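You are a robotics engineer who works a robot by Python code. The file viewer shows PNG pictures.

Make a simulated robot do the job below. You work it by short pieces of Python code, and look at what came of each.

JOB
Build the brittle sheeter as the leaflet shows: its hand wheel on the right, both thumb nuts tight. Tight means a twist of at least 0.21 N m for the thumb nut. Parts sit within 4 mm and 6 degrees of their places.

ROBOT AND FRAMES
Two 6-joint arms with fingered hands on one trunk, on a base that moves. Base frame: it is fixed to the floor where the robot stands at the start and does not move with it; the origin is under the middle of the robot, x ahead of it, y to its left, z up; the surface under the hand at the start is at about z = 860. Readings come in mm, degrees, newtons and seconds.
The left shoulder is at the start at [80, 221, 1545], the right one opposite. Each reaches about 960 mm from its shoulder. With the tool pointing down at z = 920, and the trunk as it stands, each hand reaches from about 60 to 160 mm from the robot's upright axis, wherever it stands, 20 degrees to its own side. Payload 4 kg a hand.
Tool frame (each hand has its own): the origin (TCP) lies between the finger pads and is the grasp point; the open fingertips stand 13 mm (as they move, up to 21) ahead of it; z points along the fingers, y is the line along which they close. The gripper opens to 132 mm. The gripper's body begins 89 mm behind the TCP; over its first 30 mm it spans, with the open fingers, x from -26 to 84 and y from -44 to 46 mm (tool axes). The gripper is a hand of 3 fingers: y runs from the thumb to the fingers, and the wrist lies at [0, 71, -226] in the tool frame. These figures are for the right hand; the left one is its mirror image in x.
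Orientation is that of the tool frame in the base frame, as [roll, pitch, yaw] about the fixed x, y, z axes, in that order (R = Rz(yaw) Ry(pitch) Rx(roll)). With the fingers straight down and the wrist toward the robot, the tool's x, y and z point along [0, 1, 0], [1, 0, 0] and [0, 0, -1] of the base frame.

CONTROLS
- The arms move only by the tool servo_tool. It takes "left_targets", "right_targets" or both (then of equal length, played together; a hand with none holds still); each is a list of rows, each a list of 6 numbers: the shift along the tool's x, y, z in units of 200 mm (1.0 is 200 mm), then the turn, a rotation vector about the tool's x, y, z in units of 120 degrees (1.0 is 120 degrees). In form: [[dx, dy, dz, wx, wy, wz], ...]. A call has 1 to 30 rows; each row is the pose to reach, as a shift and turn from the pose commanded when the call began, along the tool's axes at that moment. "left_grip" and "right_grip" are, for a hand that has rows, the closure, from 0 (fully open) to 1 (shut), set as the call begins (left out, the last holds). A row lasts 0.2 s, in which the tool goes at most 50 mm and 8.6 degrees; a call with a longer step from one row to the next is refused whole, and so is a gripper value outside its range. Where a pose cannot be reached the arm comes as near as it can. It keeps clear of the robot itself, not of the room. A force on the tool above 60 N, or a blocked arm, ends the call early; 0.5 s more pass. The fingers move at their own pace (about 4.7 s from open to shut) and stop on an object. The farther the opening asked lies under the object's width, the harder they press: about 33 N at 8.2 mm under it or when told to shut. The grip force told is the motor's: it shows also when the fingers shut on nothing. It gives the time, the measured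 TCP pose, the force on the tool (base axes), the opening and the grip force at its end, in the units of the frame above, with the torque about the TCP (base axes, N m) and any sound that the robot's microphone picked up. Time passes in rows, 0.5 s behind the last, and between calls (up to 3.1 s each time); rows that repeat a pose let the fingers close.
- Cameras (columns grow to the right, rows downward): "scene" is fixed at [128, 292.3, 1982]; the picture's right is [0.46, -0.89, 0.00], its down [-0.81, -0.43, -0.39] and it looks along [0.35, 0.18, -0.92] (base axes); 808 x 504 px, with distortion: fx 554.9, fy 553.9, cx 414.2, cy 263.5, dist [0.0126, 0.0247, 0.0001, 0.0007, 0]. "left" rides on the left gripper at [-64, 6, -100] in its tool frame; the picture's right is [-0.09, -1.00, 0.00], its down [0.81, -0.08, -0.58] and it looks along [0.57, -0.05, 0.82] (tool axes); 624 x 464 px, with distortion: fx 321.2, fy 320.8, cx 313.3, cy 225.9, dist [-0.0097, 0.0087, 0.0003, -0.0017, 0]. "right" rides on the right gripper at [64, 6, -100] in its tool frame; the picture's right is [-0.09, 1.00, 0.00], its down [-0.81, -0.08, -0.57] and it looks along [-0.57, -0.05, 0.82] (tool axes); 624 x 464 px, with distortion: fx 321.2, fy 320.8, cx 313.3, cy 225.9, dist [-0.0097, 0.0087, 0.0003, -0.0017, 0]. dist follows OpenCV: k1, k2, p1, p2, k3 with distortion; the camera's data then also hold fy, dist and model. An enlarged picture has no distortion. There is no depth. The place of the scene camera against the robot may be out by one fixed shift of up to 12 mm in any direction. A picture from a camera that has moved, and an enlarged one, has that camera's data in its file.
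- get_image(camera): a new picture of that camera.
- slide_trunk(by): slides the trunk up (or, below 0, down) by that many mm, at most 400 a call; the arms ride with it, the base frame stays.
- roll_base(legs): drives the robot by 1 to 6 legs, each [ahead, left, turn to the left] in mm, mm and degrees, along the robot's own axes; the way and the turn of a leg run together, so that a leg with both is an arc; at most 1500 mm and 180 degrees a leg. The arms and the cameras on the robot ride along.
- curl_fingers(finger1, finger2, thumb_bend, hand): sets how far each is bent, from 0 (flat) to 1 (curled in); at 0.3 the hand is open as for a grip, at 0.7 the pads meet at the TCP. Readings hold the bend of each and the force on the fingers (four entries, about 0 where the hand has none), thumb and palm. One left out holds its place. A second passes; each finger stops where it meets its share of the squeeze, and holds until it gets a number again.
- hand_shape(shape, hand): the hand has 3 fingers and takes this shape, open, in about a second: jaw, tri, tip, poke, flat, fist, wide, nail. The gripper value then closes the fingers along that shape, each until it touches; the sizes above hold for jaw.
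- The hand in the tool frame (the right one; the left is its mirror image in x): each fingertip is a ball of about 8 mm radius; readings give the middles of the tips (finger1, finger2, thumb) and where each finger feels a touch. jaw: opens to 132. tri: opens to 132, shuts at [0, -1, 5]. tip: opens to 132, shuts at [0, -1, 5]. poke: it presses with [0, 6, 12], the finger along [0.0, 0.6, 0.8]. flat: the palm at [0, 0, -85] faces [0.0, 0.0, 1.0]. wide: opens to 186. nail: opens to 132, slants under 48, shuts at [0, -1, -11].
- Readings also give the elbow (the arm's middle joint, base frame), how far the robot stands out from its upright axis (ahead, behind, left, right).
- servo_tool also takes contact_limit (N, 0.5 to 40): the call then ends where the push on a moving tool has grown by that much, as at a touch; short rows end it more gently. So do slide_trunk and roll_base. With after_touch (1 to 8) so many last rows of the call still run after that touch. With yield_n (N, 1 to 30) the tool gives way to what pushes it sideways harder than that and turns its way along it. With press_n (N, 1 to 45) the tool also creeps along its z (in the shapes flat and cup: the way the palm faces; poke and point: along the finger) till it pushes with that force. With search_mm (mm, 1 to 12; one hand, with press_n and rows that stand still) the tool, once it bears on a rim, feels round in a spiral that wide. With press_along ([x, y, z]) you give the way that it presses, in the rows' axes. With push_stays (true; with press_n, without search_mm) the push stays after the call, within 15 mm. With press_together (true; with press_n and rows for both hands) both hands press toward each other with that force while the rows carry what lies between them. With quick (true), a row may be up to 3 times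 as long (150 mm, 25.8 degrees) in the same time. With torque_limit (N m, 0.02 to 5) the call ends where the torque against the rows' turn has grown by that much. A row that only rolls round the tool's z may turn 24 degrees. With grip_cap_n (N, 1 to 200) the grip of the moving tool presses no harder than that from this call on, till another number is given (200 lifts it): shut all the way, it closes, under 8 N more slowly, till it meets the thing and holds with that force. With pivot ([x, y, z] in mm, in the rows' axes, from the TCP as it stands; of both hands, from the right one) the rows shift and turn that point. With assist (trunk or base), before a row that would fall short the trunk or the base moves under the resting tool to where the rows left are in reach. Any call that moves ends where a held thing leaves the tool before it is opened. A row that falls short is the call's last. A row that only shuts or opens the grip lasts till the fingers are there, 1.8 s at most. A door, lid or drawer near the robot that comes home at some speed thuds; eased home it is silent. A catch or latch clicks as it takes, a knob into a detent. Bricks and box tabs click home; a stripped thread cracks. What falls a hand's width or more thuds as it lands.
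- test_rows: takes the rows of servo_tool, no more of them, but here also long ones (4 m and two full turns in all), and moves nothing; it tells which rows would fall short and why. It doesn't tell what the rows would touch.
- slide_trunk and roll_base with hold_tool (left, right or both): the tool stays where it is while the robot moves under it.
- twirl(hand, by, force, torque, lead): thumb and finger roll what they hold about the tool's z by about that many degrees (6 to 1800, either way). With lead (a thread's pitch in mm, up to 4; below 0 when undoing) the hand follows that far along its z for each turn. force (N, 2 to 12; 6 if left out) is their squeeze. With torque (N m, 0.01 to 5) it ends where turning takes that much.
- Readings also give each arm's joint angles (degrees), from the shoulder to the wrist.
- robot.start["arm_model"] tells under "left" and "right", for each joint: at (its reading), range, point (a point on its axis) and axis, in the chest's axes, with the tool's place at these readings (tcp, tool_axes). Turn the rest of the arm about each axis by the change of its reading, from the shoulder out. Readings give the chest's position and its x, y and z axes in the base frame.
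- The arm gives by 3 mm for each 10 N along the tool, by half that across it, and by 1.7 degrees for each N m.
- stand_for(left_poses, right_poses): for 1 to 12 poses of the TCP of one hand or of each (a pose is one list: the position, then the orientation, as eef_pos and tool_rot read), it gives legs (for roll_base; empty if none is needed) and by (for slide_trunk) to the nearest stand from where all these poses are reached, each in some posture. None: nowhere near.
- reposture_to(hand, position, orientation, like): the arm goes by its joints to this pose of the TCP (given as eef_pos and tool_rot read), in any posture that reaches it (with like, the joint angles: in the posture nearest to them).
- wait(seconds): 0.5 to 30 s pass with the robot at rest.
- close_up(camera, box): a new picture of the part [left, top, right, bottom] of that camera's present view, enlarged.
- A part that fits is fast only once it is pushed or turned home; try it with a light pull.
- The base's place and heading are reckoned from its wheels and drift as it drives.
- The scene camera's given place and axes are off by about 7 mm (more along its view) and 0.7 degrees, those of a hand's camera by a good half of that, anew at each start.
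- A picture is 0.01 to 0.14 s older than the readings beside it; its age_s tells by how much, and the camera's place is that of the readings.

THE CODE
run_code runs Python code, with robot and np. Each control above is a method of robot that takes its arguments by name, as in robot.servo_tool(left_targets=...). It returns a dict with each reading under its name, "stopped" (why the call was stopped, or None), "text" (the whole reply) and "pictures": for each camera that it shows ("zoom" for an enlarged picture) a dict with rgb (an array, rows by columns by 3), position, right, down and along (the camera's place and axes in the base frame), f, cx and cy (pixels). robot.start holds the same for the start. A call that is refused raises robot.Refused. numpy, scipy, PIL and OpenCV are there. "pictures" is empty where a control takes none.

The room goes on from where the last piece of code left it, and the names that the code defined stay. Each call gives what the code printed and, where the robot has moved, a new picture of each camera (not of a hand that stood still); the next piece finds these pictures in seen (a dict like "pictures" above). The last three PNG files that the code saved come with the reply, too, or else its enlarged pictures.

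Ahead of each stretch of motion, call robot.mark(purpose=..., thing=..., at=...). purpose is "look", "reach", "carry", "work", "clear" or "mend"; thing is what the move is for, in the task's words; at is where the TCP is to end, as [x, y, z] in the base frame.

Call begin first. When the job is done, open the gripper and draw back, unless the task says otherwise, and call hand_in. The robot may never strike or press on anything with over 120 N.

Request:
begin()

```text
The code runs in /workdir/runs/start0.
clock: 0.0
left_eef_pos: [254.3, 742.0, 1010.9]
left_tool_rot: [-179.9, 0.1, 89.9]
left_ft_force: [0.6, -0.2, -0.5]
left_moment: [0.03, -0.02, 0.0]
left_opening: 132.2
left_grip_force: 0.0
left_shape: jaw
left_bend: [0.3, 0.3, 0.3]
left_finger forces: [0.0, 0.0, 0.0, 0.1, 0.0, 0.0]
left_fingertips: [[-11.8, 73.6, 5.2], [12.2, 74.2, 5.1], [-0.2, -74.9, 3.8]]
left_joint angles: [65.0, 31.3, 0.0, 64.3, -38.3, -110.1, -73.8]
left_elbow: [175.1, 428.3, 1248.0]
right_eef_pos: [562.9, 73.3, 985.8]
right_tool_rot: [-179.9, 0.1, 90.0]
right_ft_force: [-0.1, 0.4, 0.1]
right_moment: [-0.01, 0.0, -0.02]
right_opening: 132.1
right_grip_force: 0.1
right_shape: jaw
right_bend: [0.3, 0.3, 0.3]
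right_finger forces: [0.0, 0.0, 0.1, 0.2, 0.0, 0.0]
right_fingertips: [[12.3, 73.3, 5.0], [-12.0, 74.2, 4.7], [-0.1, -74.5, 3.6]]
right_joint angles: [-28.0, 45.1, 0.0, 35.6, 19.6, -115.7, 30.9]
right_elbow: [337.2, -86.1, 1306.2]
trunk travel left (down, up): [-797.0, 43.0]
robot x, y, heading: [-3.0, 0.7, -0.0]
stands out: [700.0, 290.0, 789.0, 314.0]
chest position: [4.5, 4.0, 1544.4]
chest axes: [[1.0, 0.0, -0.0025], [0.0, 1.0, -0.0022], [0.0025, 0.0022, 1.0]]
at 0 s; pictures: scene, right, left
```

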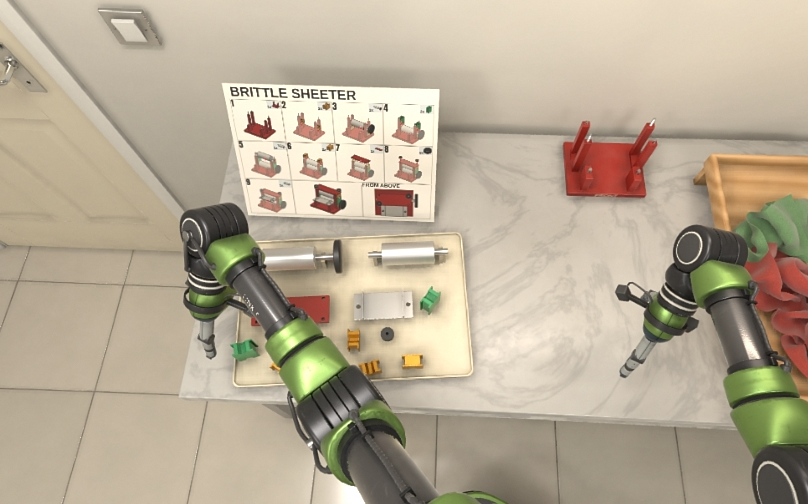

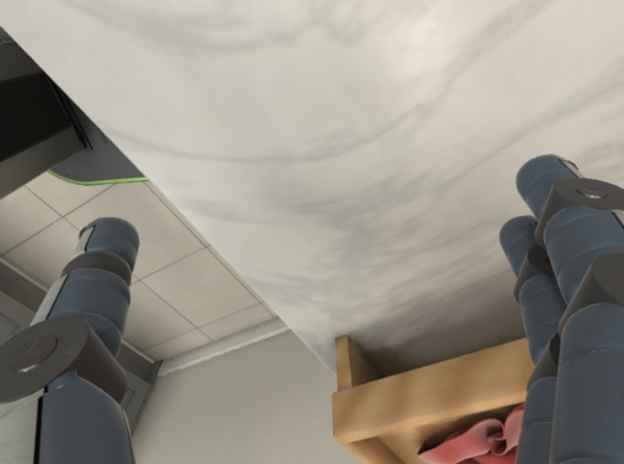

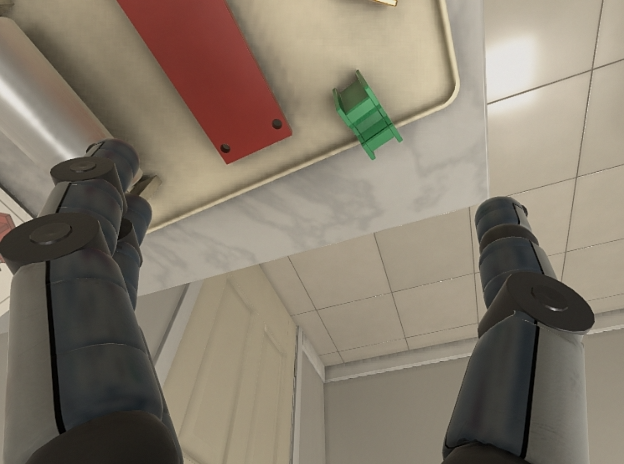

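```python
import os, cv2
from PIL import Image
print(os.getcwd(), os.listdir('.'))
print(robot.start.keys())
print(robot.start['text'][:300])
r=robot.close_up(camera='scene', box=[215,75,450,230])
z=r['pictures']['zoom']; print({k:(v if k!='rgb' else v.shape) for k,v in z.items()})
print(r['text'])
print(robot.start['arm_model'])
```

```text
/workdir/runs/start0 ['now.json', '.link', '.new', '.mark', '.shown', 'printed.txt', 'pics']
dict_keys(['stopped', 'text', 'clock', 'left_eef_pos', 'left_tool_rot', 'left_ft_force', 'left_moment', 'left_opening', 'left_grip_force', 'left_shape', 'left_bend', 'left_finger forces', 'left_fingertips', 'left_joint angles', 'left_elbow', 'right_eef_pos', 'right_tool_rot', 'right_ft_force', 'right_moment', 'right_opening', 'right_grip_force', 'right_shape', 'right_bend', 'right_finger forces', 'right_fingertips', 'right_joint angles', 'right_elbow', 'trunk travel left (down, up)', 'robot x, y, heading', 'stands out', 'chest position', 'chest axes', 'pictures', 'arm_model'])
clock: 0.0
left_eef_pos: [254.3, 742.0, 1010.9]
left_tool_rot: [-179.9, 0.1, 89.9]
left_ft_force: [0.6, -0.2, -0.5]
left_moment: [0.03, -0.02, 0.0]
left_opening: 132.2
left_grip_force: 0.0
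left_shape: jaw
left_bend: [0.3, 0.3, 0.3]
left_finger forces: [0.0, 0.0, 0.0, 0.1, 0.0, 0.0]
left_fingertips: 
{'position': array([ 128. ,  292.3, 1982. ]), 'right': array([ 0.4649, -0.8854,  0.    ]), 'down': array([-0.815 , -0.4279, -0.3906]), 'along': array([ 0.3459,  0.1816, -0.9205]), 'f': 1813.8, 'cx': 670.6, 'cy': 616.0, 'age_s': 0.065, 'rgb': (507, 808, 3)}
3.27 times; it has an f, cx and cy of its own
{'left': {'at': [65.0, 31.25, 0.0, 64.3, -38.28, -110.08, -73.85], 'range': [[-107.0, 107.0], [-66.0, 124.0], [0.0, 0.0], [2.0, 147.0], [-164.0, 164.0], [-115.0, 115.0], [-172.0, 172.0]], 'point': [[75.9, 217.1, 104.4], [76.1, 217.4, 0.8], [101.0, 270.5, -95.2], [172.8, 423.8, -299.4], [220.4, 525.9, -326.2], [318.2, 735.6, -303.0], [273.4, 735.8, -356.8]], 'axis': [[-0.0025, -0.0022, 1.0], [0.9063, -0.4226, 0.0013], [0.0, 0.0, 0.0], [0.9063, -0.4226, 0.0013], [-0.4204, -0.9018, -0.0998], [0.7384, -0.276, -0.6153], [0.6396, -0.0025, 0.7687]], 'slides': [False, False, False, False, False, False, False], 'tcp': [248.4, 736.4, -528.9], 'tool_axes': [[-0.0001, 1.0, 0.0034], [1.0, 0.0001, 0.0041], [0.0041, 0.0034, -1.0]]}, 'right': {'at': [-27.97, 45.06, 0.0, 35.56, 19.56, -115.72, 30.89], 'range': [[-107.0, 107.0], [-66.0, 124.0], [0.0, 0.0], [2.0, 147.0], [-164.0, 164.0], [-115.0, 115.0], [-172.0, 172.0]], 'point': [[75.9, -224.5, 103.4], [76.1, -224.3, -0.2], [146.7, -186.8, -79.4], [334.8, -86.7, -237.2], [424.9, -38.8, -292.1], [627.7, 68.9, -329.3], [582.9, 69.0, -383.1]], 'axis': [[0.0025, 0.0022, -1.0], [0.469, -0.8832, -0.0008], [0.0, 0.0, 0.0], [0.469, -0.8832, -0.0008], [0.8718, 0.4631, -0.1596], [0.3946, -0.8571, -0.3312], [-0.6398, 0.0025, -0.7685]], 'slides': [False, False, False, False, False, False, False], 'tcp': [557.8, 69.6, -555.1], 'tool_axes': [[-0.0001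, 1.0, 0.0033], [1.0, 0.0, 0.0039], [0.0039, 0.0033, -1.0]]}}
at 0 s; pictures: 002_zoom.png
```

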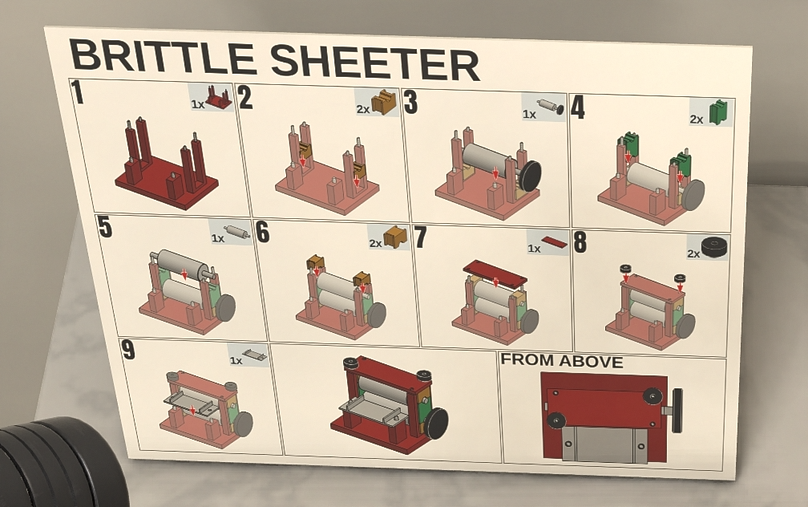

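```python
def zoom(cam, box, name=None):
    r=robot.close_up(camera=cam, box=box)
    z=r['pictures']['zoom']
    if name: Image.fromarray(z['rgb']).save(name)
    return z
z1=zoom('scene',[230,98,335,146],'a.png')
z2=zoom('scene',[330,98,435,148],'b.png')
z3=zoom('scene',[236,138,341,186],'c.png')
print(z1['f'],z1['rgb'].shape)
```

```text
4279.5 (507, 808, 3)
at 0 s; pictures: a.png, b.png, c.png
```

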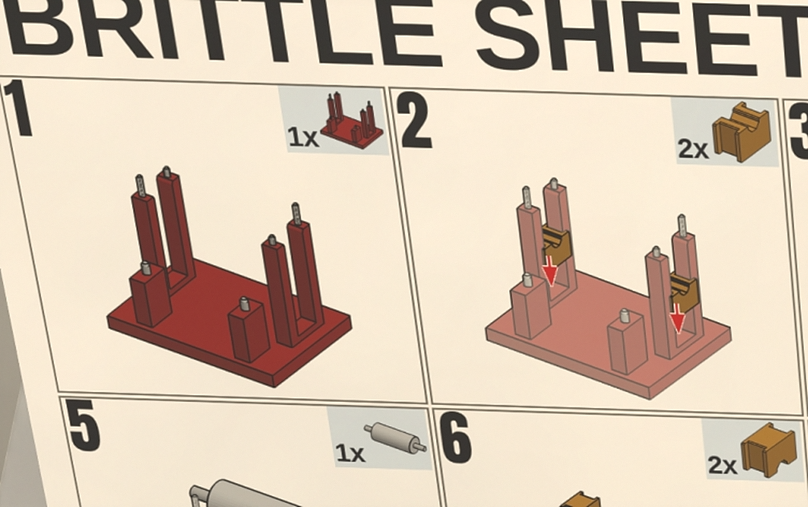

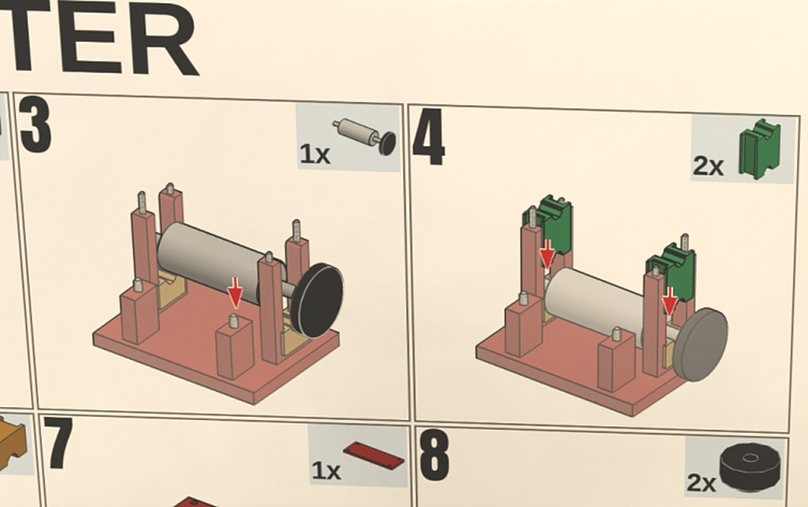

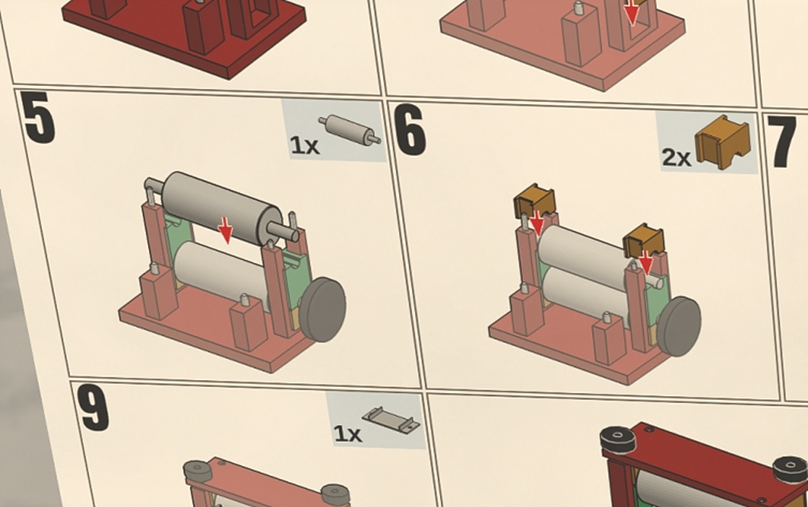

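```python
z1=zoom('scene',[333,140,438,188],'a.png')
z2=zoom('scene',[240,175,365,225],'b.png')
z3=zoom('scene',[355,178,440,225],'c.png')
```

```text
at 0 s; pictures: a.png, b.png, c.png
```

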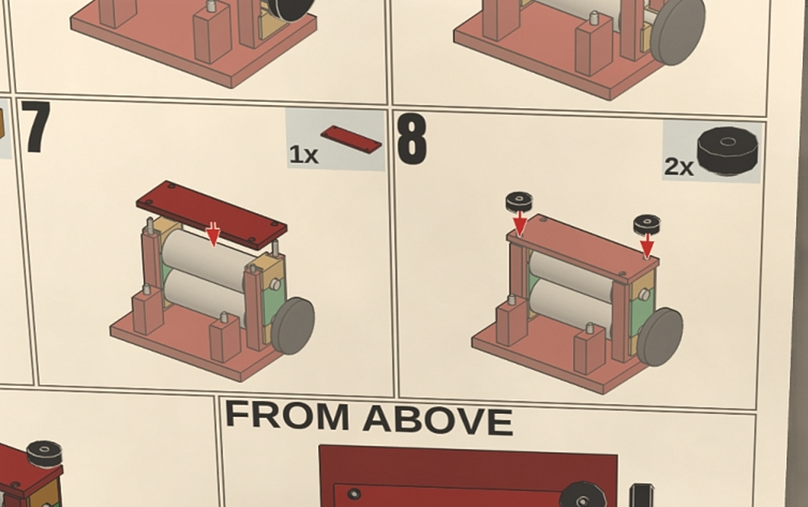

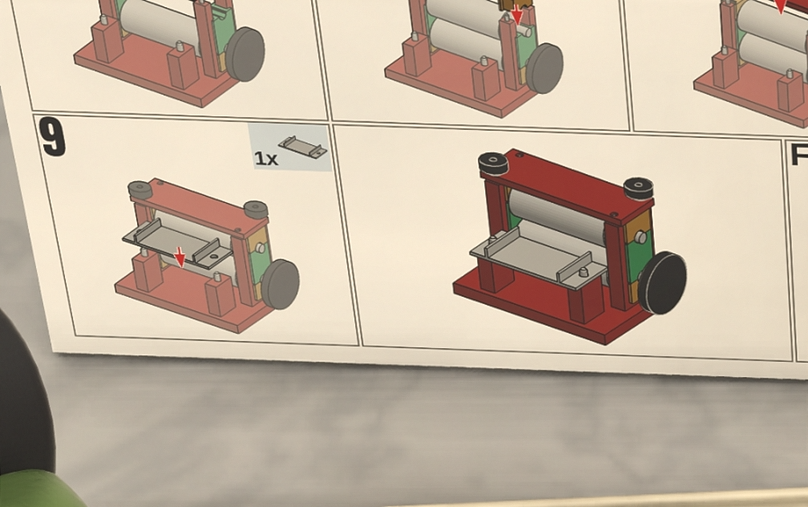

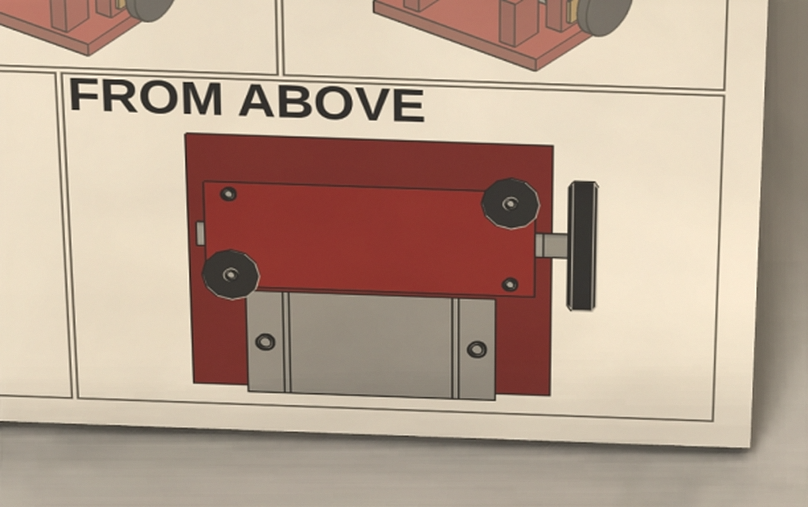

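```python
z1=zoom('scene',[225,225,480,395],'a.png')
z2=zoom('scene',[545,110,680,205],'b.png')
z3=zoom('scene',[330,280,460,385],'c.png')
```

```text
at 0 s; pictures: a.png, b.png, c.png
```

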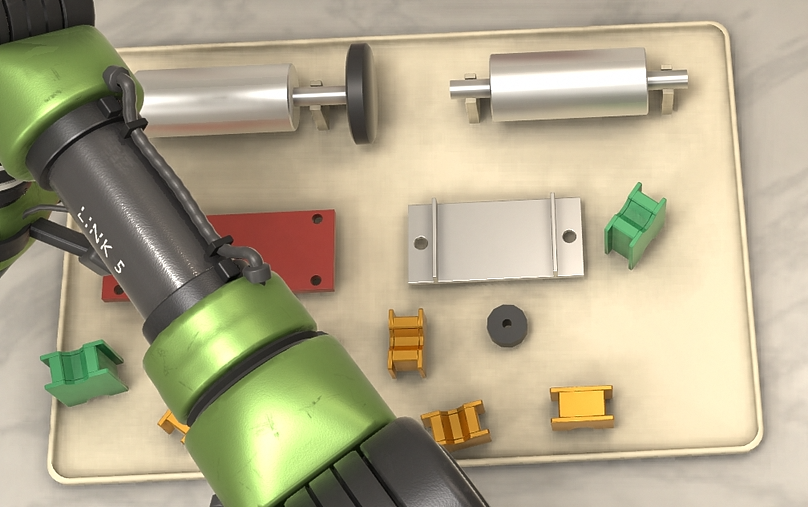

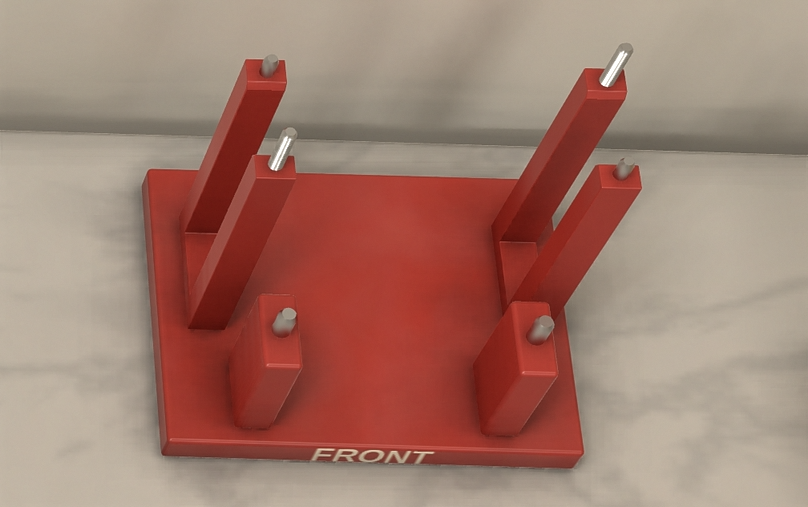

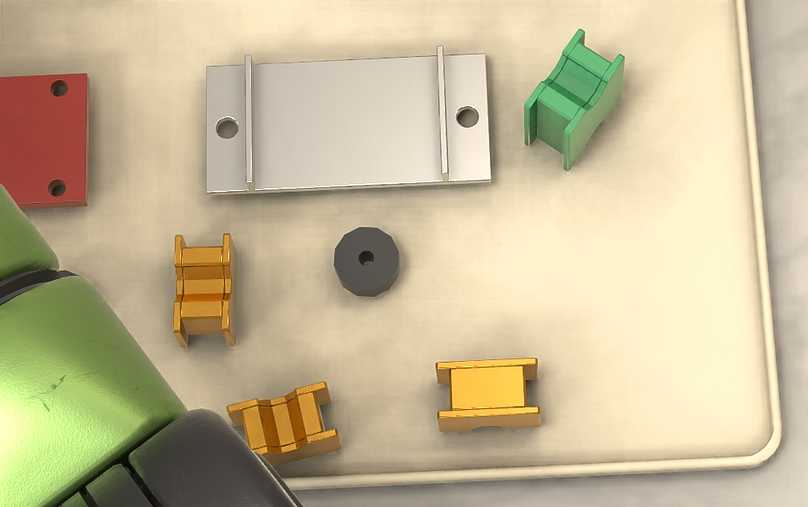

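```python
from scipy.spatial.transform import Rotation as Rot
from scipy.optimize import least_squares
np.set_printoptions(precision=1,suppress=True,linewidth=150)
S0=robot.start['pictures']
for k,v in S0.items(): print(k,{a:(b if a!='rgb' else b.shape) for a,b in v.items()})
def Kd(p):
    K=np.array([[p['f'],0,p['cx']],[0,p.get('fy',p['f']),p['cy']],[0,0,1.]])
    d=np.array(p.get('dist',[0,0,0,0,0]),float)
    return K,d
def camR(p):
    R=np.array([p['right'],p['down'],p['along']],float).T
    U,s,Vt=np.linalg.svd(R); return U@Vt
def ray(p,u,v):
    K,d=Kd(p)
    x=cv2.undistortPoints(np.array([[[u,v]]],float),K,d)[0,0]
    r=camR(p)@np.array([x[0],x[1],1.]); return r/np.linalg.norm(r)
def bp(p,u,v,z):
    r=ray(p,u,v); o=np.array(p['position'],float); return o+r*(z-o[2])/r[2]
def proj(p,X):
    X=np.atleast_2d(np.array(X,float)); K,d=Kd(p)
    Xc=(X-np.array(p['position']))@camR(p)
    uv,_=cv2.projectPoints(Xc,np.zeros(3),np.zeros(3),K,d); return uv[:,0]
def tri(obs):
    A=np.zeros((3,3));b=np.zeros(3)
    for p,u,v in obs:
        r=ray(p,u,v);M=np.eye(3)-np.outer(r,r);A+=M;b+=M@np.array(p['position'])
    X=np.linalg.solve(A,b)
    res=[np.linalg.norm(np.cross(X-np.array(p['position']),ray(p,u,v))) for p,u,v in obs]
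    return X,np.array(res)
ZT,ZF,ZP=z1,z2,z3
print('frame bottom front',bp(ZF,163,455,860),bp(ZF,576,467,860))
for z in (872,876,880):
    print(z,[bp(ZF,*q,z) for q in [(168,438),(584,453),(148,169)]])
for n,q in dict(oA=(203,285),oB=(280,420),oC=(487,386),nut=(366,258),g1=(575,80),plate=(348,123)).items(): print(n,bp(ZP,*q,890))
for n,q in dict(t1=(50,480),t2=(762,450),t3=(725,22),g2=(80,360),r1=(568,85),r2=(220,100),wheel=(360,93),top=(220,255)).items(): print(n,bp(ZT,*q,875))
sc=S0['scene']
for q in [(180,397),(720,425),(440,131),(800,139),(712,155),(697,180),(715,230)]: print(q,bp(sc,*q,860))
```

```text
scene {'position': array([ 128. ,  292.3, 1982. ]), 'right': array([ 0.5, -0.9,  0. ]), 'down': array([-0.8, -0.4, -0.4]), 'along': array([ 0.3,  0.2, -0.9]), 'f': 554.9, 'cx': 414.2, 'cy': 263.5, 'fy': 553.9, 'dist': array([0., 0., 0., 0., 0.]), 'model': 'radial', 'age_s': 0.065, 'rgb': (504, 808, 3)}
right {'position': array([ 568.4,  136.4, 1086.1]), 'right': array([ 1. , -0.1, -0. ]), 'down': array([-0.1, -0.8,  0.6]), 'along': array([-0.1, -0.6, -0.8]), 'f': 321.2, 'cx': 313.3, 'cy': 225.9, 'fy': 320.8, 'dist': array([-0.,  0.,  0., -0.,  0.]), 'model': 'radial', 'age_s': 0.046, 'rgb': (464, 624, 3)}
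left {'position': array([ 259. ,  677.1, 1110.8]), 'right': array([-1. , -0.1,  0. ]), 'down': array([-0.1,  0.8,  0.6]), 'along': array([-0.1,  0.6, -0.8]), 'f': 321.2, 'cx': 313.3, 'cy': 225.9, 'fy': 320.8, 'dist': array([-0.,  0.,  0., -0.,  0.]), 'model': 'radial', 'age_s': 0.018, 'rgb': (464, 624, 3)}
frame bottom front [865. 281. 860.] [942.7 120.1 860. ]
872 [array([865.9, 282.3, 872. ]), array([942.2, 121.1, 872. ]), array([991.8, 341.6, 872. ])]
876 [array([863.3, 282.4, 876. ]), array([939.3, 121.7, 876. ]), array([988.6, 341.5, 876. ])]
880 [array([860.6, 282.4, 880. ]), array([936.3, 122.3, 880. ]), array([985.5, 341.3, 880. ])]
oA [334.  539.4 890. ]
oB [299.4 482.8 890. ]
oC [351.4 414.  890. ]
nut [376.  484.5 890. ]
g1 [487.6 442.7 890. ]
plate [424.8 520.2 890. ]
t1 [143.9 704.6 875. ]
t2 [382.3 293.5 875. ]
t3 [658.2 454.7 875. ]
g2 [220.9 733.5 875. ]
r1 [558.4 534.3 875. ]
r2 [429.6 753.8 875. ]
wheel [481.9 666.1 875. ]
top [329.2 689.5 875. ]
(180, 397) [ 77.8 791.5 860. ]
(720, 425) [ 523.4 -169.4  860. ]
(440, 131) [890.7 621.6 860. ]
(800, 139) [1265. -152.  860.]
(712, 155) [1127.    17.7  860. ]
(697, 180) [1043.6   28.6  860. ]
(715, 230) [934.9 -44.5 860. ]
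at 0 s; pictures: none, as the robot has not moved
```

```python
for yaw in (90,25,-65,205,115):
    for hand in ('left','right'):
        try:
            r=robot.stand_for(**{hand+'_poses':[[950,300,950,180,0,yaw],[1010,175,950,180,0,yaw],[1010,175,1050,180,0,yaw]]})
            print(hand,yaw,r['text'])
        except Exception as e: print(e)
zl=zoom('left',[310,55,430,170],'a.png')
z2=zoom('scene',[230,380,480,504],'b.png')
z3=zoom('right',[0,0,240,240],'c.png')
```

```text
left 90 legs: None
by: None
right 90 legs: None
by: None
left 25 legs: [[300.0, -225.0, 0.0], [0.0, 0.0, -60.0]]
by: -200.0
right 25 legs: None
by: None
left -65 legs: [[225.0, -75.0, 0.0], [0.0, 0.0, -15.0]]
by: -200.0
right -65 legs: [[150.0, 75.0, 0.0], [0.0, 0.0, 90.0]]
by: -300.0
left 205 legs: [[150.0, 150.0, 0.0], [0.0, 0.0, -60.0]]
by: -300.0
right 205 legs: [[150.0, 150.0, 0.0], [0.0, 0.0, 90.0]]
by: -300.0
left 115 legs: None
by: None
right 115 legs: None
by: None
at 0 s; pictures: scene, a.png, b.png, c.png
```

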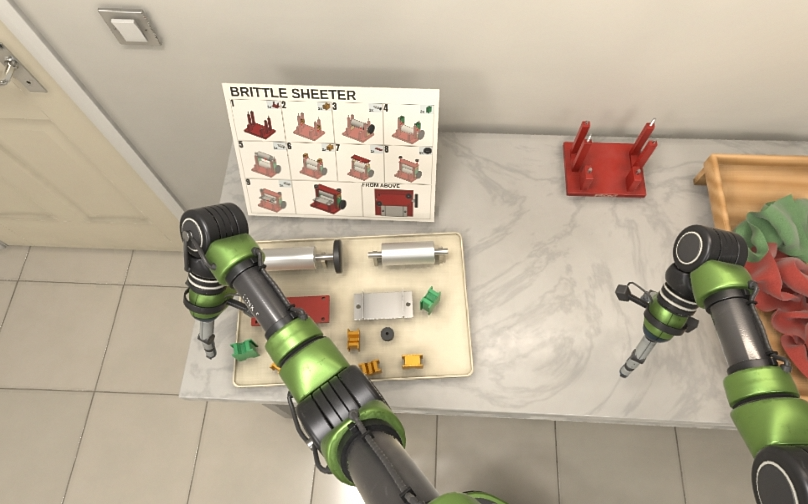

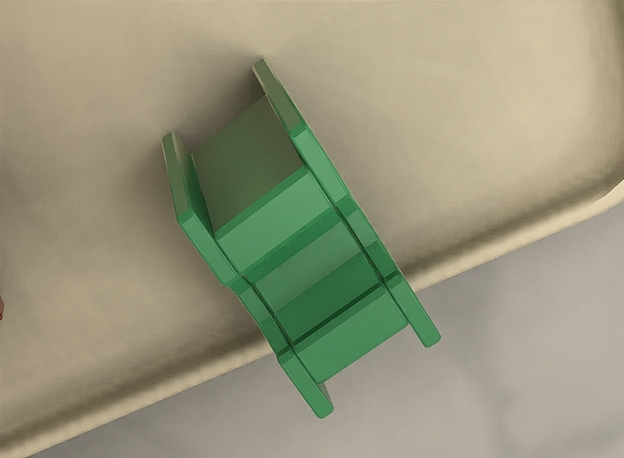

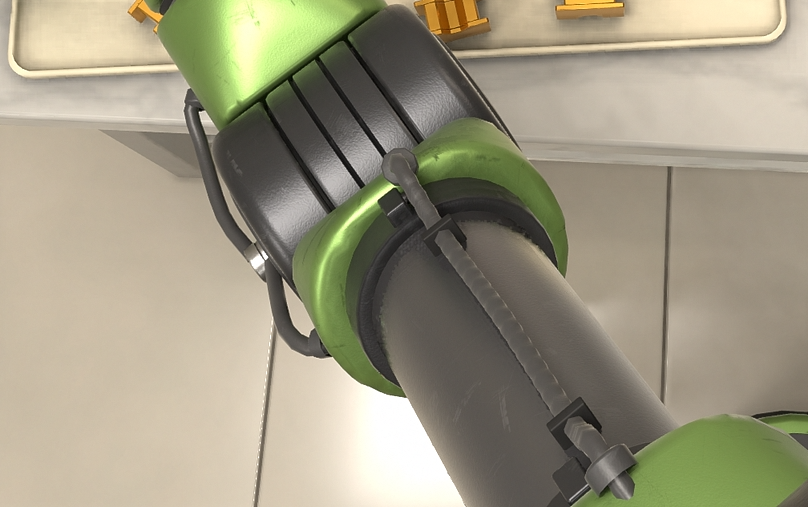

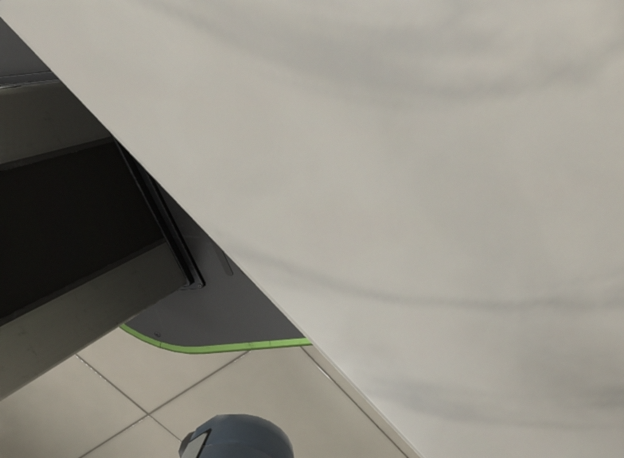

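```python
ZL0=zl
A=np.radians(25.0); U=np.array([np.cos(A),np.sin(A),0]); W=np.array([-np.sin(A),np.cos(A),0]); EZ=np.array([0,0,1.])
def uw(P): P=np.array(P,float); return np.array([P@U,P@W,P[2]])
print('leg foot',uw(bp(z2,178,177,0)), 'leg top', [uw(bp(z2,100,131,z)) for z in (200,400,600)])
for q in [(185,285),(203,287),(0,400),(0,322),(165,240),(0,168),(0,88),(55,80),(310,343),(180,350),(122,326)]:
    print(q,[bp(z3,*q,z) for z in (150,250,350,500,650)])
for q in [(712,155),(697,180),(715,230),(707,163)]: print(q,[uw(bp(sc,*q,z)) for z in (860,900,950)])
for q in [(223,84),(440,90),(435,222),(247,214)]: print('leaf',q,[uw(bp(sc,*q,z)) for z in (860,1000,1100)])
```

```text
leg foot [476.  669.6   0. ] leg top [array([491.8, 705.1, 200. ]), array([463.5, 649.6, 400. ]), array([435.2, 594.2, 600. ])]
(185, 285) [array([-167.5, -169.7,  150. ]), array([ -88.9, -137. ,  250. ]), array([ -10.3, -104.3,  350. ]), array([107.6, -55.3, 500. ]), array([225.6,  -6.2, 650. ])]
(203, 287) [array([-140.4, -175.5,  150. ]), array([ -64.7, -142.2,  250. ]), array([  11. , -108.9,  350. ]), array([124.6, -58.9, 500. ]), array([238.2,  -8.9, 650. ])]
(0, 400) [array([-609.8, -347.9,  150. ]), array([-483.9, -296.2,  250. ]), array([-358. , -244.4,  350. ]), array([-169.3, -166.8,  500. ]), array([ 19.5, -89.2, 650. ])]
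(0, 322) [array([-506.3, -203.7,  150. ]), array([-391.5, -167.3,  250. ]), array([-276.7, -131. ,  350. ]), array([-104.5,  -76.5,  500. ]), array([ 67.7, -22. , 650. ])]
(165, 240) [array([-161.8,  -97.7,  150. ]), array([-83.8, -72.7, 250. ]), array([ -5.8, -47.7, 350. ]), array([111.2, -10.2, 500. ]), array([228.2,  27.3, 650. ])]
(0, 168) [array([-343.9,   22.8,  150. ]), array([-246.4,   35. ,  250. ]), array([-149. ,   47.1,  350. ]), array([ -2.8,  65.3, 500. ]), array([143.4,  83.5, 650. ])]
(0, 88) [array([-275.8,  117.8,  150. ]), array([-185.6,  119.8,  250. ]), array([-95.4, 121.8, 350. ]), array([ 39.8, 124.8, 500. ]), array([175.1, 127.7, 650. ])]
(55, 80) [array([-196.4,  120. ,  150. ]), array([-114.7,  121.7,  250. ]), array([-33. , 123.5, 350. ]), array([ 89.5, 126.1, 500. ]), array([212.1, 128.8, 650. ])]
(310, 343) [array([  -7.8, -287.7,  150. ]), array([  53.8, -242.4,  250. ]), array([ 115.3, -197.1,  350. ]), array([ 207.7, -129.1,  500. ]), array([300. , -61.2, 650. ])]
(180, 350) [array([-234.5, -280.5,  150. ]), array([-148.8, -236. ,  250. ]), array([ -63. , -191.4,  350. ]), array([  65.7, -124.6,  500. ]), array([194.3, -57.8, 650. ])]
(122, 326) [array([-308.3, -228.9,  150. ]), array([-214.6, -189.9,  250. ]), array([-121. , -150.8,  350. ]), array([ 19.5, -92.3, 500. ]), array([160. , -33.8, 650. ])]
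(712, 155) [array([1028.9, -460.2,  860. ]), array([1000.7, -436.3,  900. ]), array([ 965.6, -406.4,  950. ])]
(697, 180) [array([ 957.9, -415.1,  860. ]), array([ 932.3, -392.8,  900. ]), array([ 900.3, -364.9,  950. ])]
(715, 230) [array([ 828.5, -435.5,  860. ]), array([ 807.5, -412.4,  900. ]), array([ 781.2, -383.6,  950. ])]
(707, 163) [array([1005.9, -445.2,  860. ]), array([ 978.5, -421.8,  900. ]), array([ 944.4, -392.5,  950. ])]
leaf (223, 84) [array([1187.3,  741.3,  860. ]), array([1069. ,  675.1, 1000. ]), array([ 984.6,  627.8, 1100. ])]
leaf (440, 90) [array([1195.2,  190.7,  860. ]), array([1076. ,  193.2, 1000. ]), array([ 990.8,  195. , 1100. ])]
leaf (435, 222) [array([819.7, 191. , 860. ]), array([ 747.3,  193.4, 1000. ]), array([ 695.6,  195.2, 1100. ])]
leaf (247, 214) [array([819.9, 620. , 860. ]), array([ 747.5,  569. , 1000. ]), array([ 695.8,  532.5, 1100. ])]
at 0 s; pictures: none, as the robot has not moved
```

```python
def crop(p,box,scale=4,name='a.png',pts=None,lines=None,grid=10,gamma=1.0):
    l,t,r,b=[int(x) for x in box]
    rgb=p['rgb']; l=max(l,0);t=max(t,0);r=min(r,rgb.shape[1]);b=min(b,rgb.shape[0])
    im=rgb[t:b,l:r]
    if gamma!=1: im=(255*(im/255.)**gamma).astype(np.uint8)
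    im=cv2.resize(im,None,fx=scale,fy=scale,interpolation=cv2.INTER_CUBIC).copy()
    f=lambda u,v:(int(round(((u-l+.5)*scale-.5)*16)),int(round(((v-t+.5)*scale-.5)*16)))
    if grid:
        for u in range((l//grid+1)*grid,r,grid):
            x=f(u,0)[0]//16; cv2.line(im,(x,0),(x,6),(0,0,255),1)
            if (u//grid)%2==0: cv2.putText(im,str(u),(x-12,18),0,0.38,(0,0,255),1)
        for v in range((t//grid+1)*grid,b,grid):
            y=f(0,v)[1]//16; cv2.line(im,(0,y),(6,y),(0,0,255),1)
            if (v//grid)%2==0: cv2.putText(im,str(v),(8,y+4),0,0.38,(0,0,255),1)
    if lines is not None:
        for a,c in lines:
            q=proj(p,[a,c])
            if np.abs(q).max()<5000: cv2.line(im,f(*q[0]),f(*q[1]),(0,255,255),1,cv2.LINE_AA,4)
    if pts is not None:
        for q in proj(p,pts):
            if np.abs(q).max()<5000: cv2.circle(im,f(*q),40,(0,0,255),1,cv2.LINE_AA,4)
    if name: Image.fromarray(im).save(name)
    return im
crop(ZF,[130,40,340,260],4,'a.png',gamma=0.7); crop(ZF,[470,30,680,260],4,'b.png',gamma=.7); crop(ZF,[140,270,600,480],2.5,'c.png',gamma=.7);
```

```text
at 0 s; pictures: a.png, b.png, c.png
```

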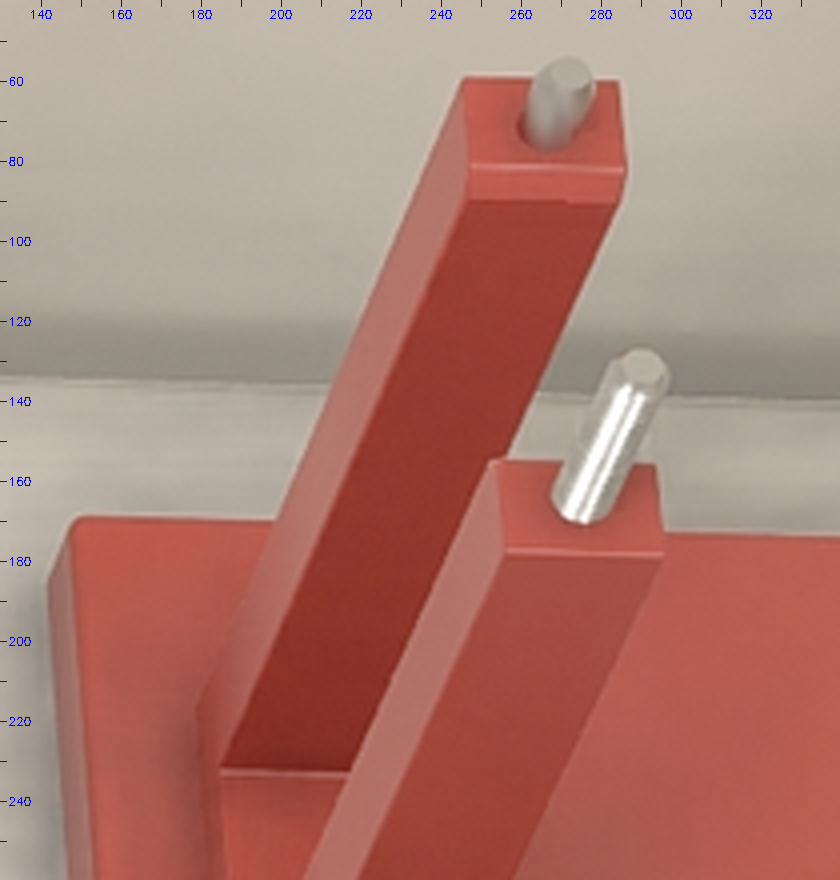

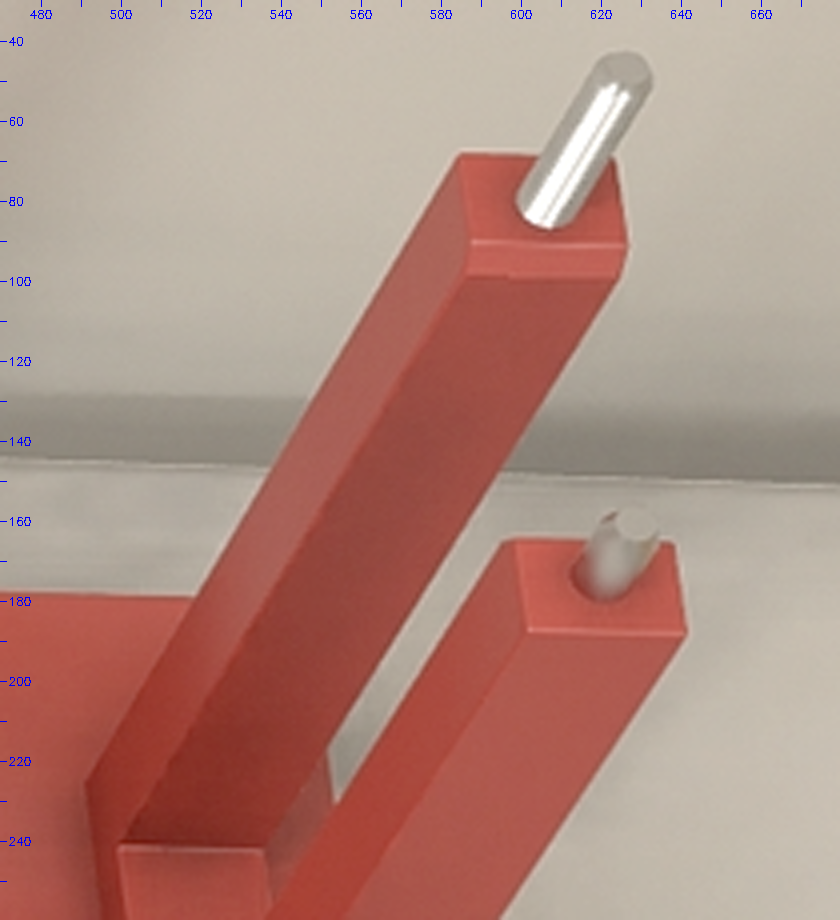

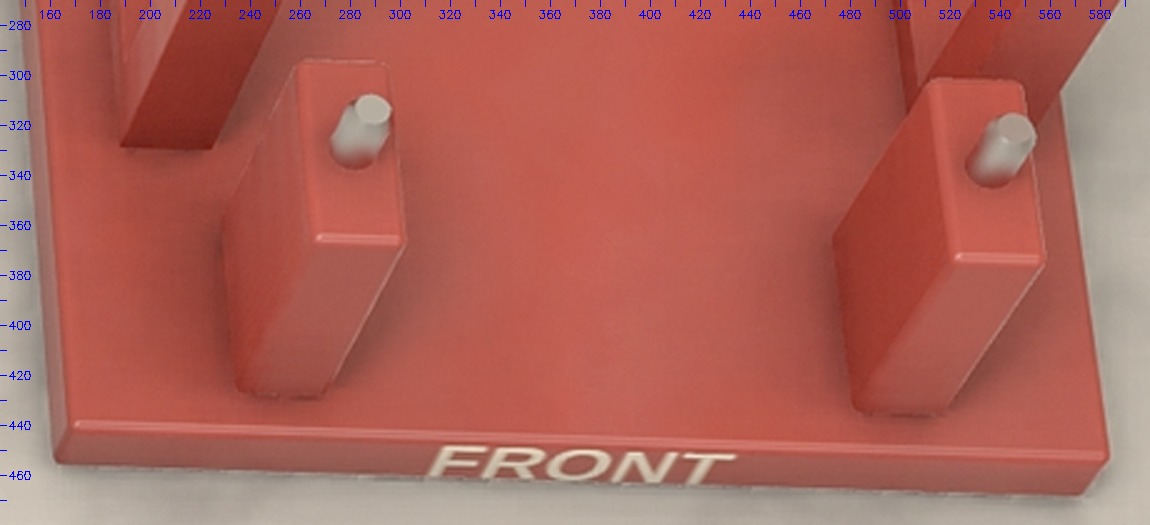

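```python
FP0=dict(cx=975,cy=235,yaw=25,La=89,bf=-78,bb=60,hb=14,pa=68,pw=8,po=31,pi=16,pt=19,H=125,Hc=120,Hs=148,Hp=135,sb=24,hs=20,qa=52,qw=8,q0=-70,q1=-35,Hq=70,qb=-52,Hqp=82)
def F2B(P,m,z0=860):
    y=np.radians(m['yaw']); b=np.array([np.cos(y),np.sin(y),0]); a=np.array([np.sin(y),-np.cos(y),0])
    P=np.array(P,float); return np.array([m['cx'],m['cy'],m.get('z0',z0)])+P[...,0:1]*a+P[...,1:2]*b+P[...,2:3]*EZ
obsF=[('-La,bf,0',162,455),('La,bf,0',574,468),('-La,bf,hb',168.5,440),('La,bf,hb',584,453),('-La,bb,hb',148,168.5),('-La,bb,0',141.5,186),
('-pa-pw,po,H',245.5,59),('-pa+pw,po,H',284.5,60),('-pa-pw,pt,H',247.5,81),('-pa+pw,pt,H',286.5,82),('-pa-pw,pi,Hc',246,89.5),('-pa+pw,pi,Hc',285,90.5),('-pa-pw,pi,hs',184.5,232),
('-pa-pw,-pt,H',253,154.5),('-pa+pw,-pt,H',293.5,156),('-pa-pw,-po,H',256,177.5),('-pa+pw,-po,H',296,178.5),('-pa-pw,-po,hb',188.5,328.5),('-pa+pw,-po,hb',225,329.5),
('pa-pw,po,H',584.5,68),('pa+pw,po,H',623.5,69),('pa-pw,pt,H',587.5,90),('pa+pw,pt,H',627,91),('pa-pw,pi,Hc',586,98.3),('pa+pw,pi,Hc',625,99.3),('pa-pw,pi,hs',499,241),('pa+pw,pi,hs',536,242),
('pa-pw,-pt,H',597.5,164),('pa+pw,-pt,H',638.5,165.3),('pa-pw,-po,H',601.5,187),('pa+pw,-po,H',641.5,188),('pa-pw,po,hb',491,226),('-pa-pw,po,hb',179,217),
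('-pa,-sb,Hs',290,131.5),('pa,sb,Hs',626,47),('-pa,sb,Hp',272,58.5),('pa,-sb,Hp',629,160.5),('-pa,-sb,H',275,165),('pa,sb,H',606,80.5),('pa,-sb,H',620,174.5),
('-qa-qw,q0,hb',234,428),('-qa+qw,q0,hb',270,429.5),('-qa-qw,q0,Hq',265,365.5),('-qa+qw,q0,Hq',302.5,366.5),('-qa-qw,q1,Hq',258,293.5),('-qa+qw,q1,Hq',295,294.5),
('qa-qw,q0,hb',482,435),('qa-qw,q0,Hq',521,373),('qa+qw,q0,Hq',558.5,374),('qa-qw,q1,Hq',511,301),('qa+qw,q1,Hq',549,302),('-qa,qb,Hq',281.5,330),('qa,qb,Hq',536,337),('-qa,qb,Hqp',289,313.5),('qa,qb,Hqp',546,321)]
keys=list(FP0)
def resF(x):
    m=dict(zip(keys,x)); P=np.array([eval(e,{},m) for e,_,_ in obsF],float)
    return (proj(ZF,F2B(P,m))-np.array([(u,v) for _,u,v in obsF])).ravel()
s=least_squares(resF,[FP0[k] for k in keys]); FM=dict(zip(keys,s.x)); print({k:round(v,1) for k,v in FM.items()}, np.sqrt(np.mean(s.fun**2)))
print(uw([FM['cx'],FM['cy'],0]))
ZB=zoom('scene',[335,315,435,385],'a.png'); ZG=zoom('scene',[350,275,450,335],'b.png'); ZR=zoom('scene',[300,232,455,280],'c.png')
```

```text
{'cx': np.float64(981.7), 'cy': np.float64(239.0), 'yaw': np.float64(25.8), 'La': np.float64(88.8), 'bf': np.float64(-87.0), 'bb': np.float64(53.2), 'hb': np.float64(12.2), 'pa': np.float64(69.4), 'pw': np.float64(7.9), 'po': np.float64(29.1), 'pi': np.float64(15.2), 'pt': np.float64(18.1), 'H': np.float64(123.4), 'Hc': np.float64(121.6), 'Hs': np.float64(145.4), 'Hp': np.float64(132.5), 'sb': np.float64(22.8), 'hs': np.float64(20.1), 'qa': np.float64(53.1), 'qw': np.float64(7.7), 'q0': np.float64(-79.2), 'q1': np.float64(-43.7), 'Hq': np.float64(61.8), 'qb': np.float64(-61.2), 'Hqp': np.float64(74.1)} 0.9519449330184729
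[ 990.8 -198.2    0. ]
at 0 s; pictures: a.png, b.png, c.png
```

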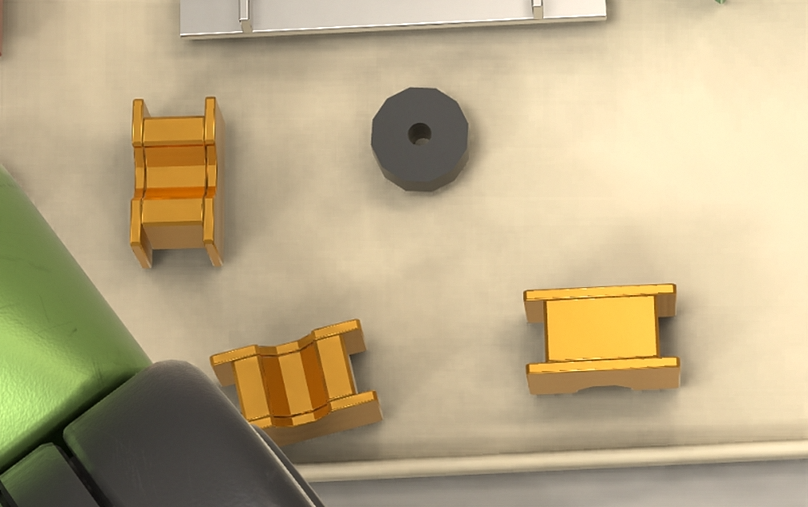

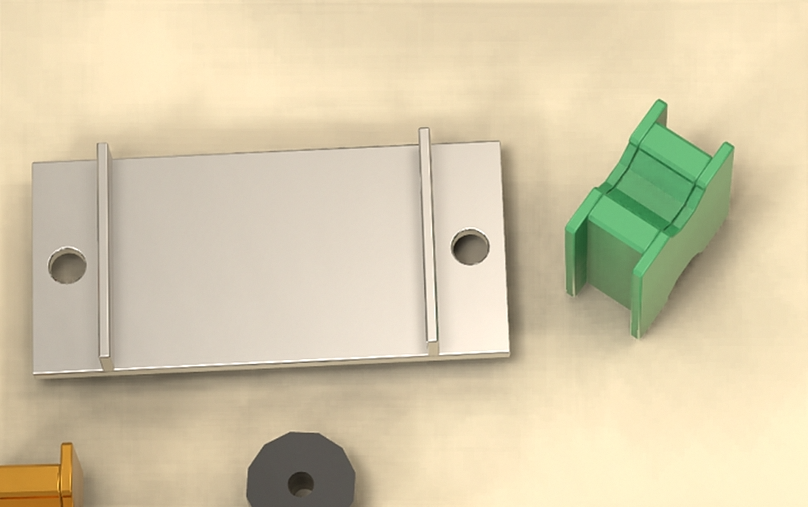

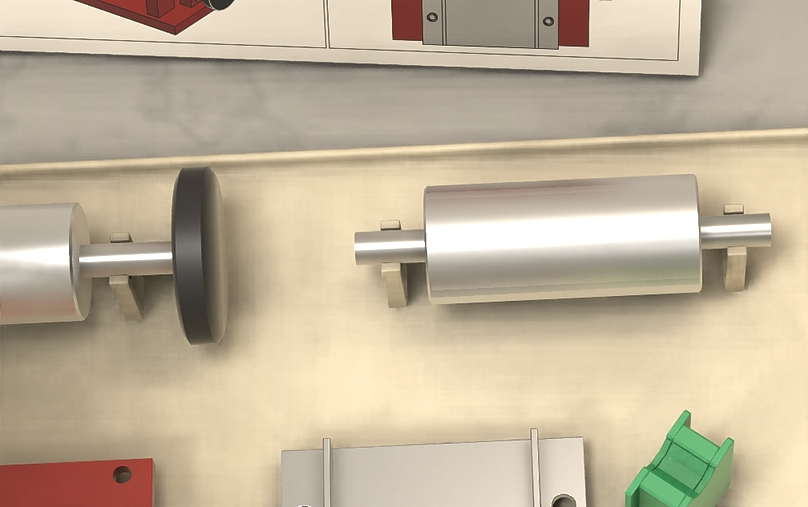

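```python
def dist(p,a,b,z): return np.linalg.norm(bp(p,*a,z)-bp(p,*b,z))
print('upper len',dist(ZB,(524,295),(677,288),890),'body',dist(ZB,(545,330),(657,325),890),'wid',dist(ZB,(600,286.5),(603,369),890),'gap',dist(ZB,(600,297),(603,360),890))
print('lower len',dist(ZB,(139,99),(137,243),890),'body',dist(ZB,(175,117),(174,223),890),'wid',dist(ZB,(133,110),(216,108),890))
print('nut',dist(ZB,(371,135),(469,135),877),'hole',dist(ZB,(408,133),(431,133),877))
print('feed',dist(ZG,(33,267),(505,247),870),dist(ZG,(266,151),(271,362),870),'holes',dist(ZG,(67,265),(470,246),870),'d',dist(ZG,(48,265),(86,265),870),'ribs',dist(ZG,(104,250),(428,235),880), dist(ZG,(97,145),(108,145),880))
print('roller',dist(ZR,(355,249),(772,230),900),dist(ZR,(426,245),(700,232),915),'dia',dist(ZR,(560,180),(564,298),900),'shaft',dist(ZR,(380,231),(381,265),900),'wheel',dist(ZR,(195,167),(200,344),900), 'shaft len',dist(ZR,(80,260),(175,257),900))
X,res=tri([(ZL0,322,412),(ZT,41,358)]); print(X,res)
crop(ZT,[30,325,140,415],7,'a.png'); crop(ZL0,[150,45,460,430],2.5,'b.png');
ZG2=zoom('scene',[225,330,300,385],'c.png')
```

```text
upper len 42.327698931353076 body 30.873395705847027 wid 22.993643582260113 gap 17.564425360183712
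lower len 41.39838657265282 body 30.479982035041445 wid 23.34264180557051
nut 27.837601005836998 hole 6.534626972092605
feed 123.21870879405893 58.040467190074935 holes 105.23346156785472 d 9.912633354274131 ribs 83.94099012782885 2.875261394740343
roller 170.92436463893884 110.77956519422182 dia 52.94361732829807 shaft 15.22754325327998 wheel 79.23686266548346 shaft len 38.72909828133544
[208.2 757.9 893.2] [7. 7.]
at 0 s; pictures: a.png, b.png, c.png
```

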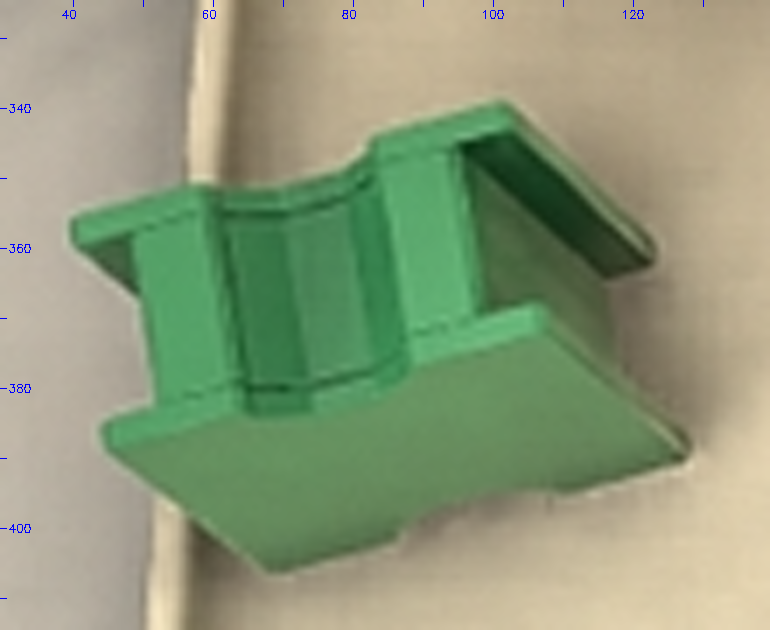

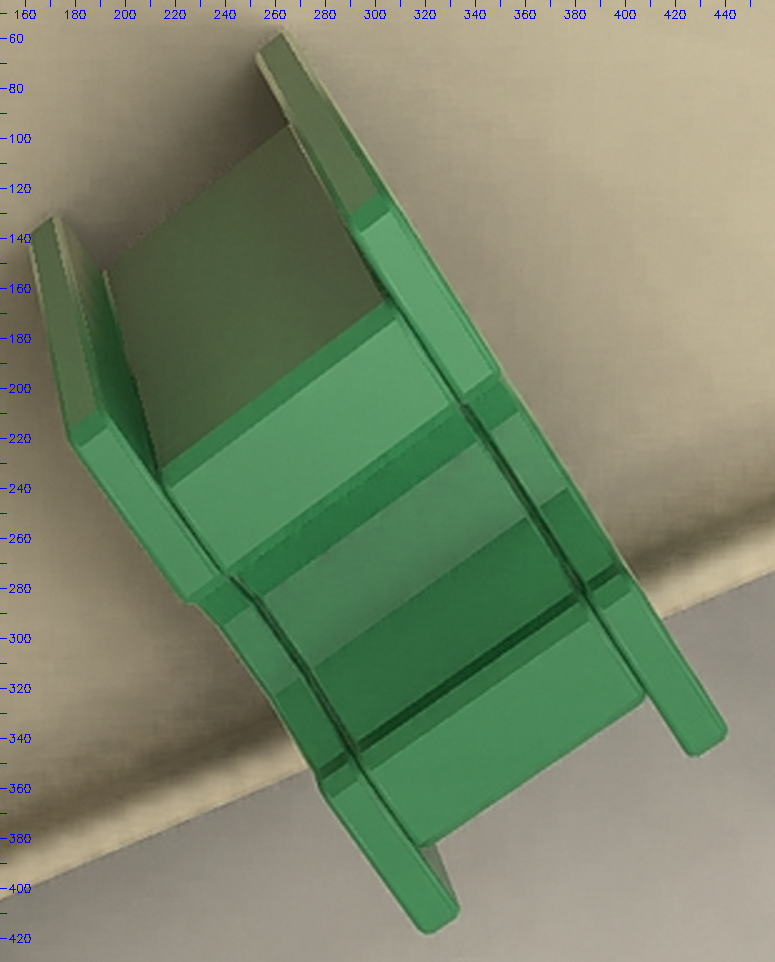

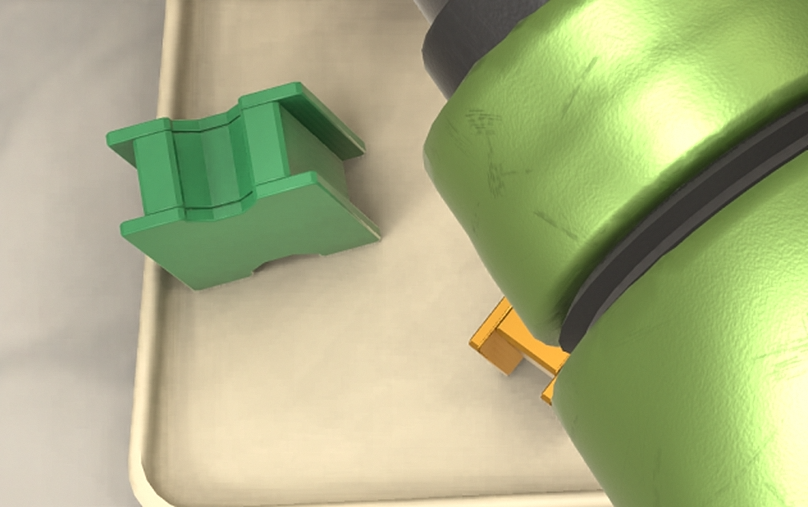

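```python
ZH=zoom('scene',[590,270,740,385],'a.png')
ZK=zoom('scene',[680,140,808,410],'b.png')
print('door bottom',uw(bp(sc,5,246,0)),uw(bp(sc,178,251,0)))
print('basket',[ (uw(tri([(sc,*a),(S0['right'],*b)])[0]),tri([(sc,*a),(S0['right'],*b)])[1]) for a,b in [((778,395),(334,393))]])
ZW=zoom('scene',[0,150,240,300],'c.png')
```

```text
door bottom [1078.8 1842.    -0. ] [1089.3 1175.3    0. ]
basket [(array([ 436.6, -434.6,  923.4]), array([24.2, 24.2]))]
at 0 s; pictures: a.png, b.png, c.png
```

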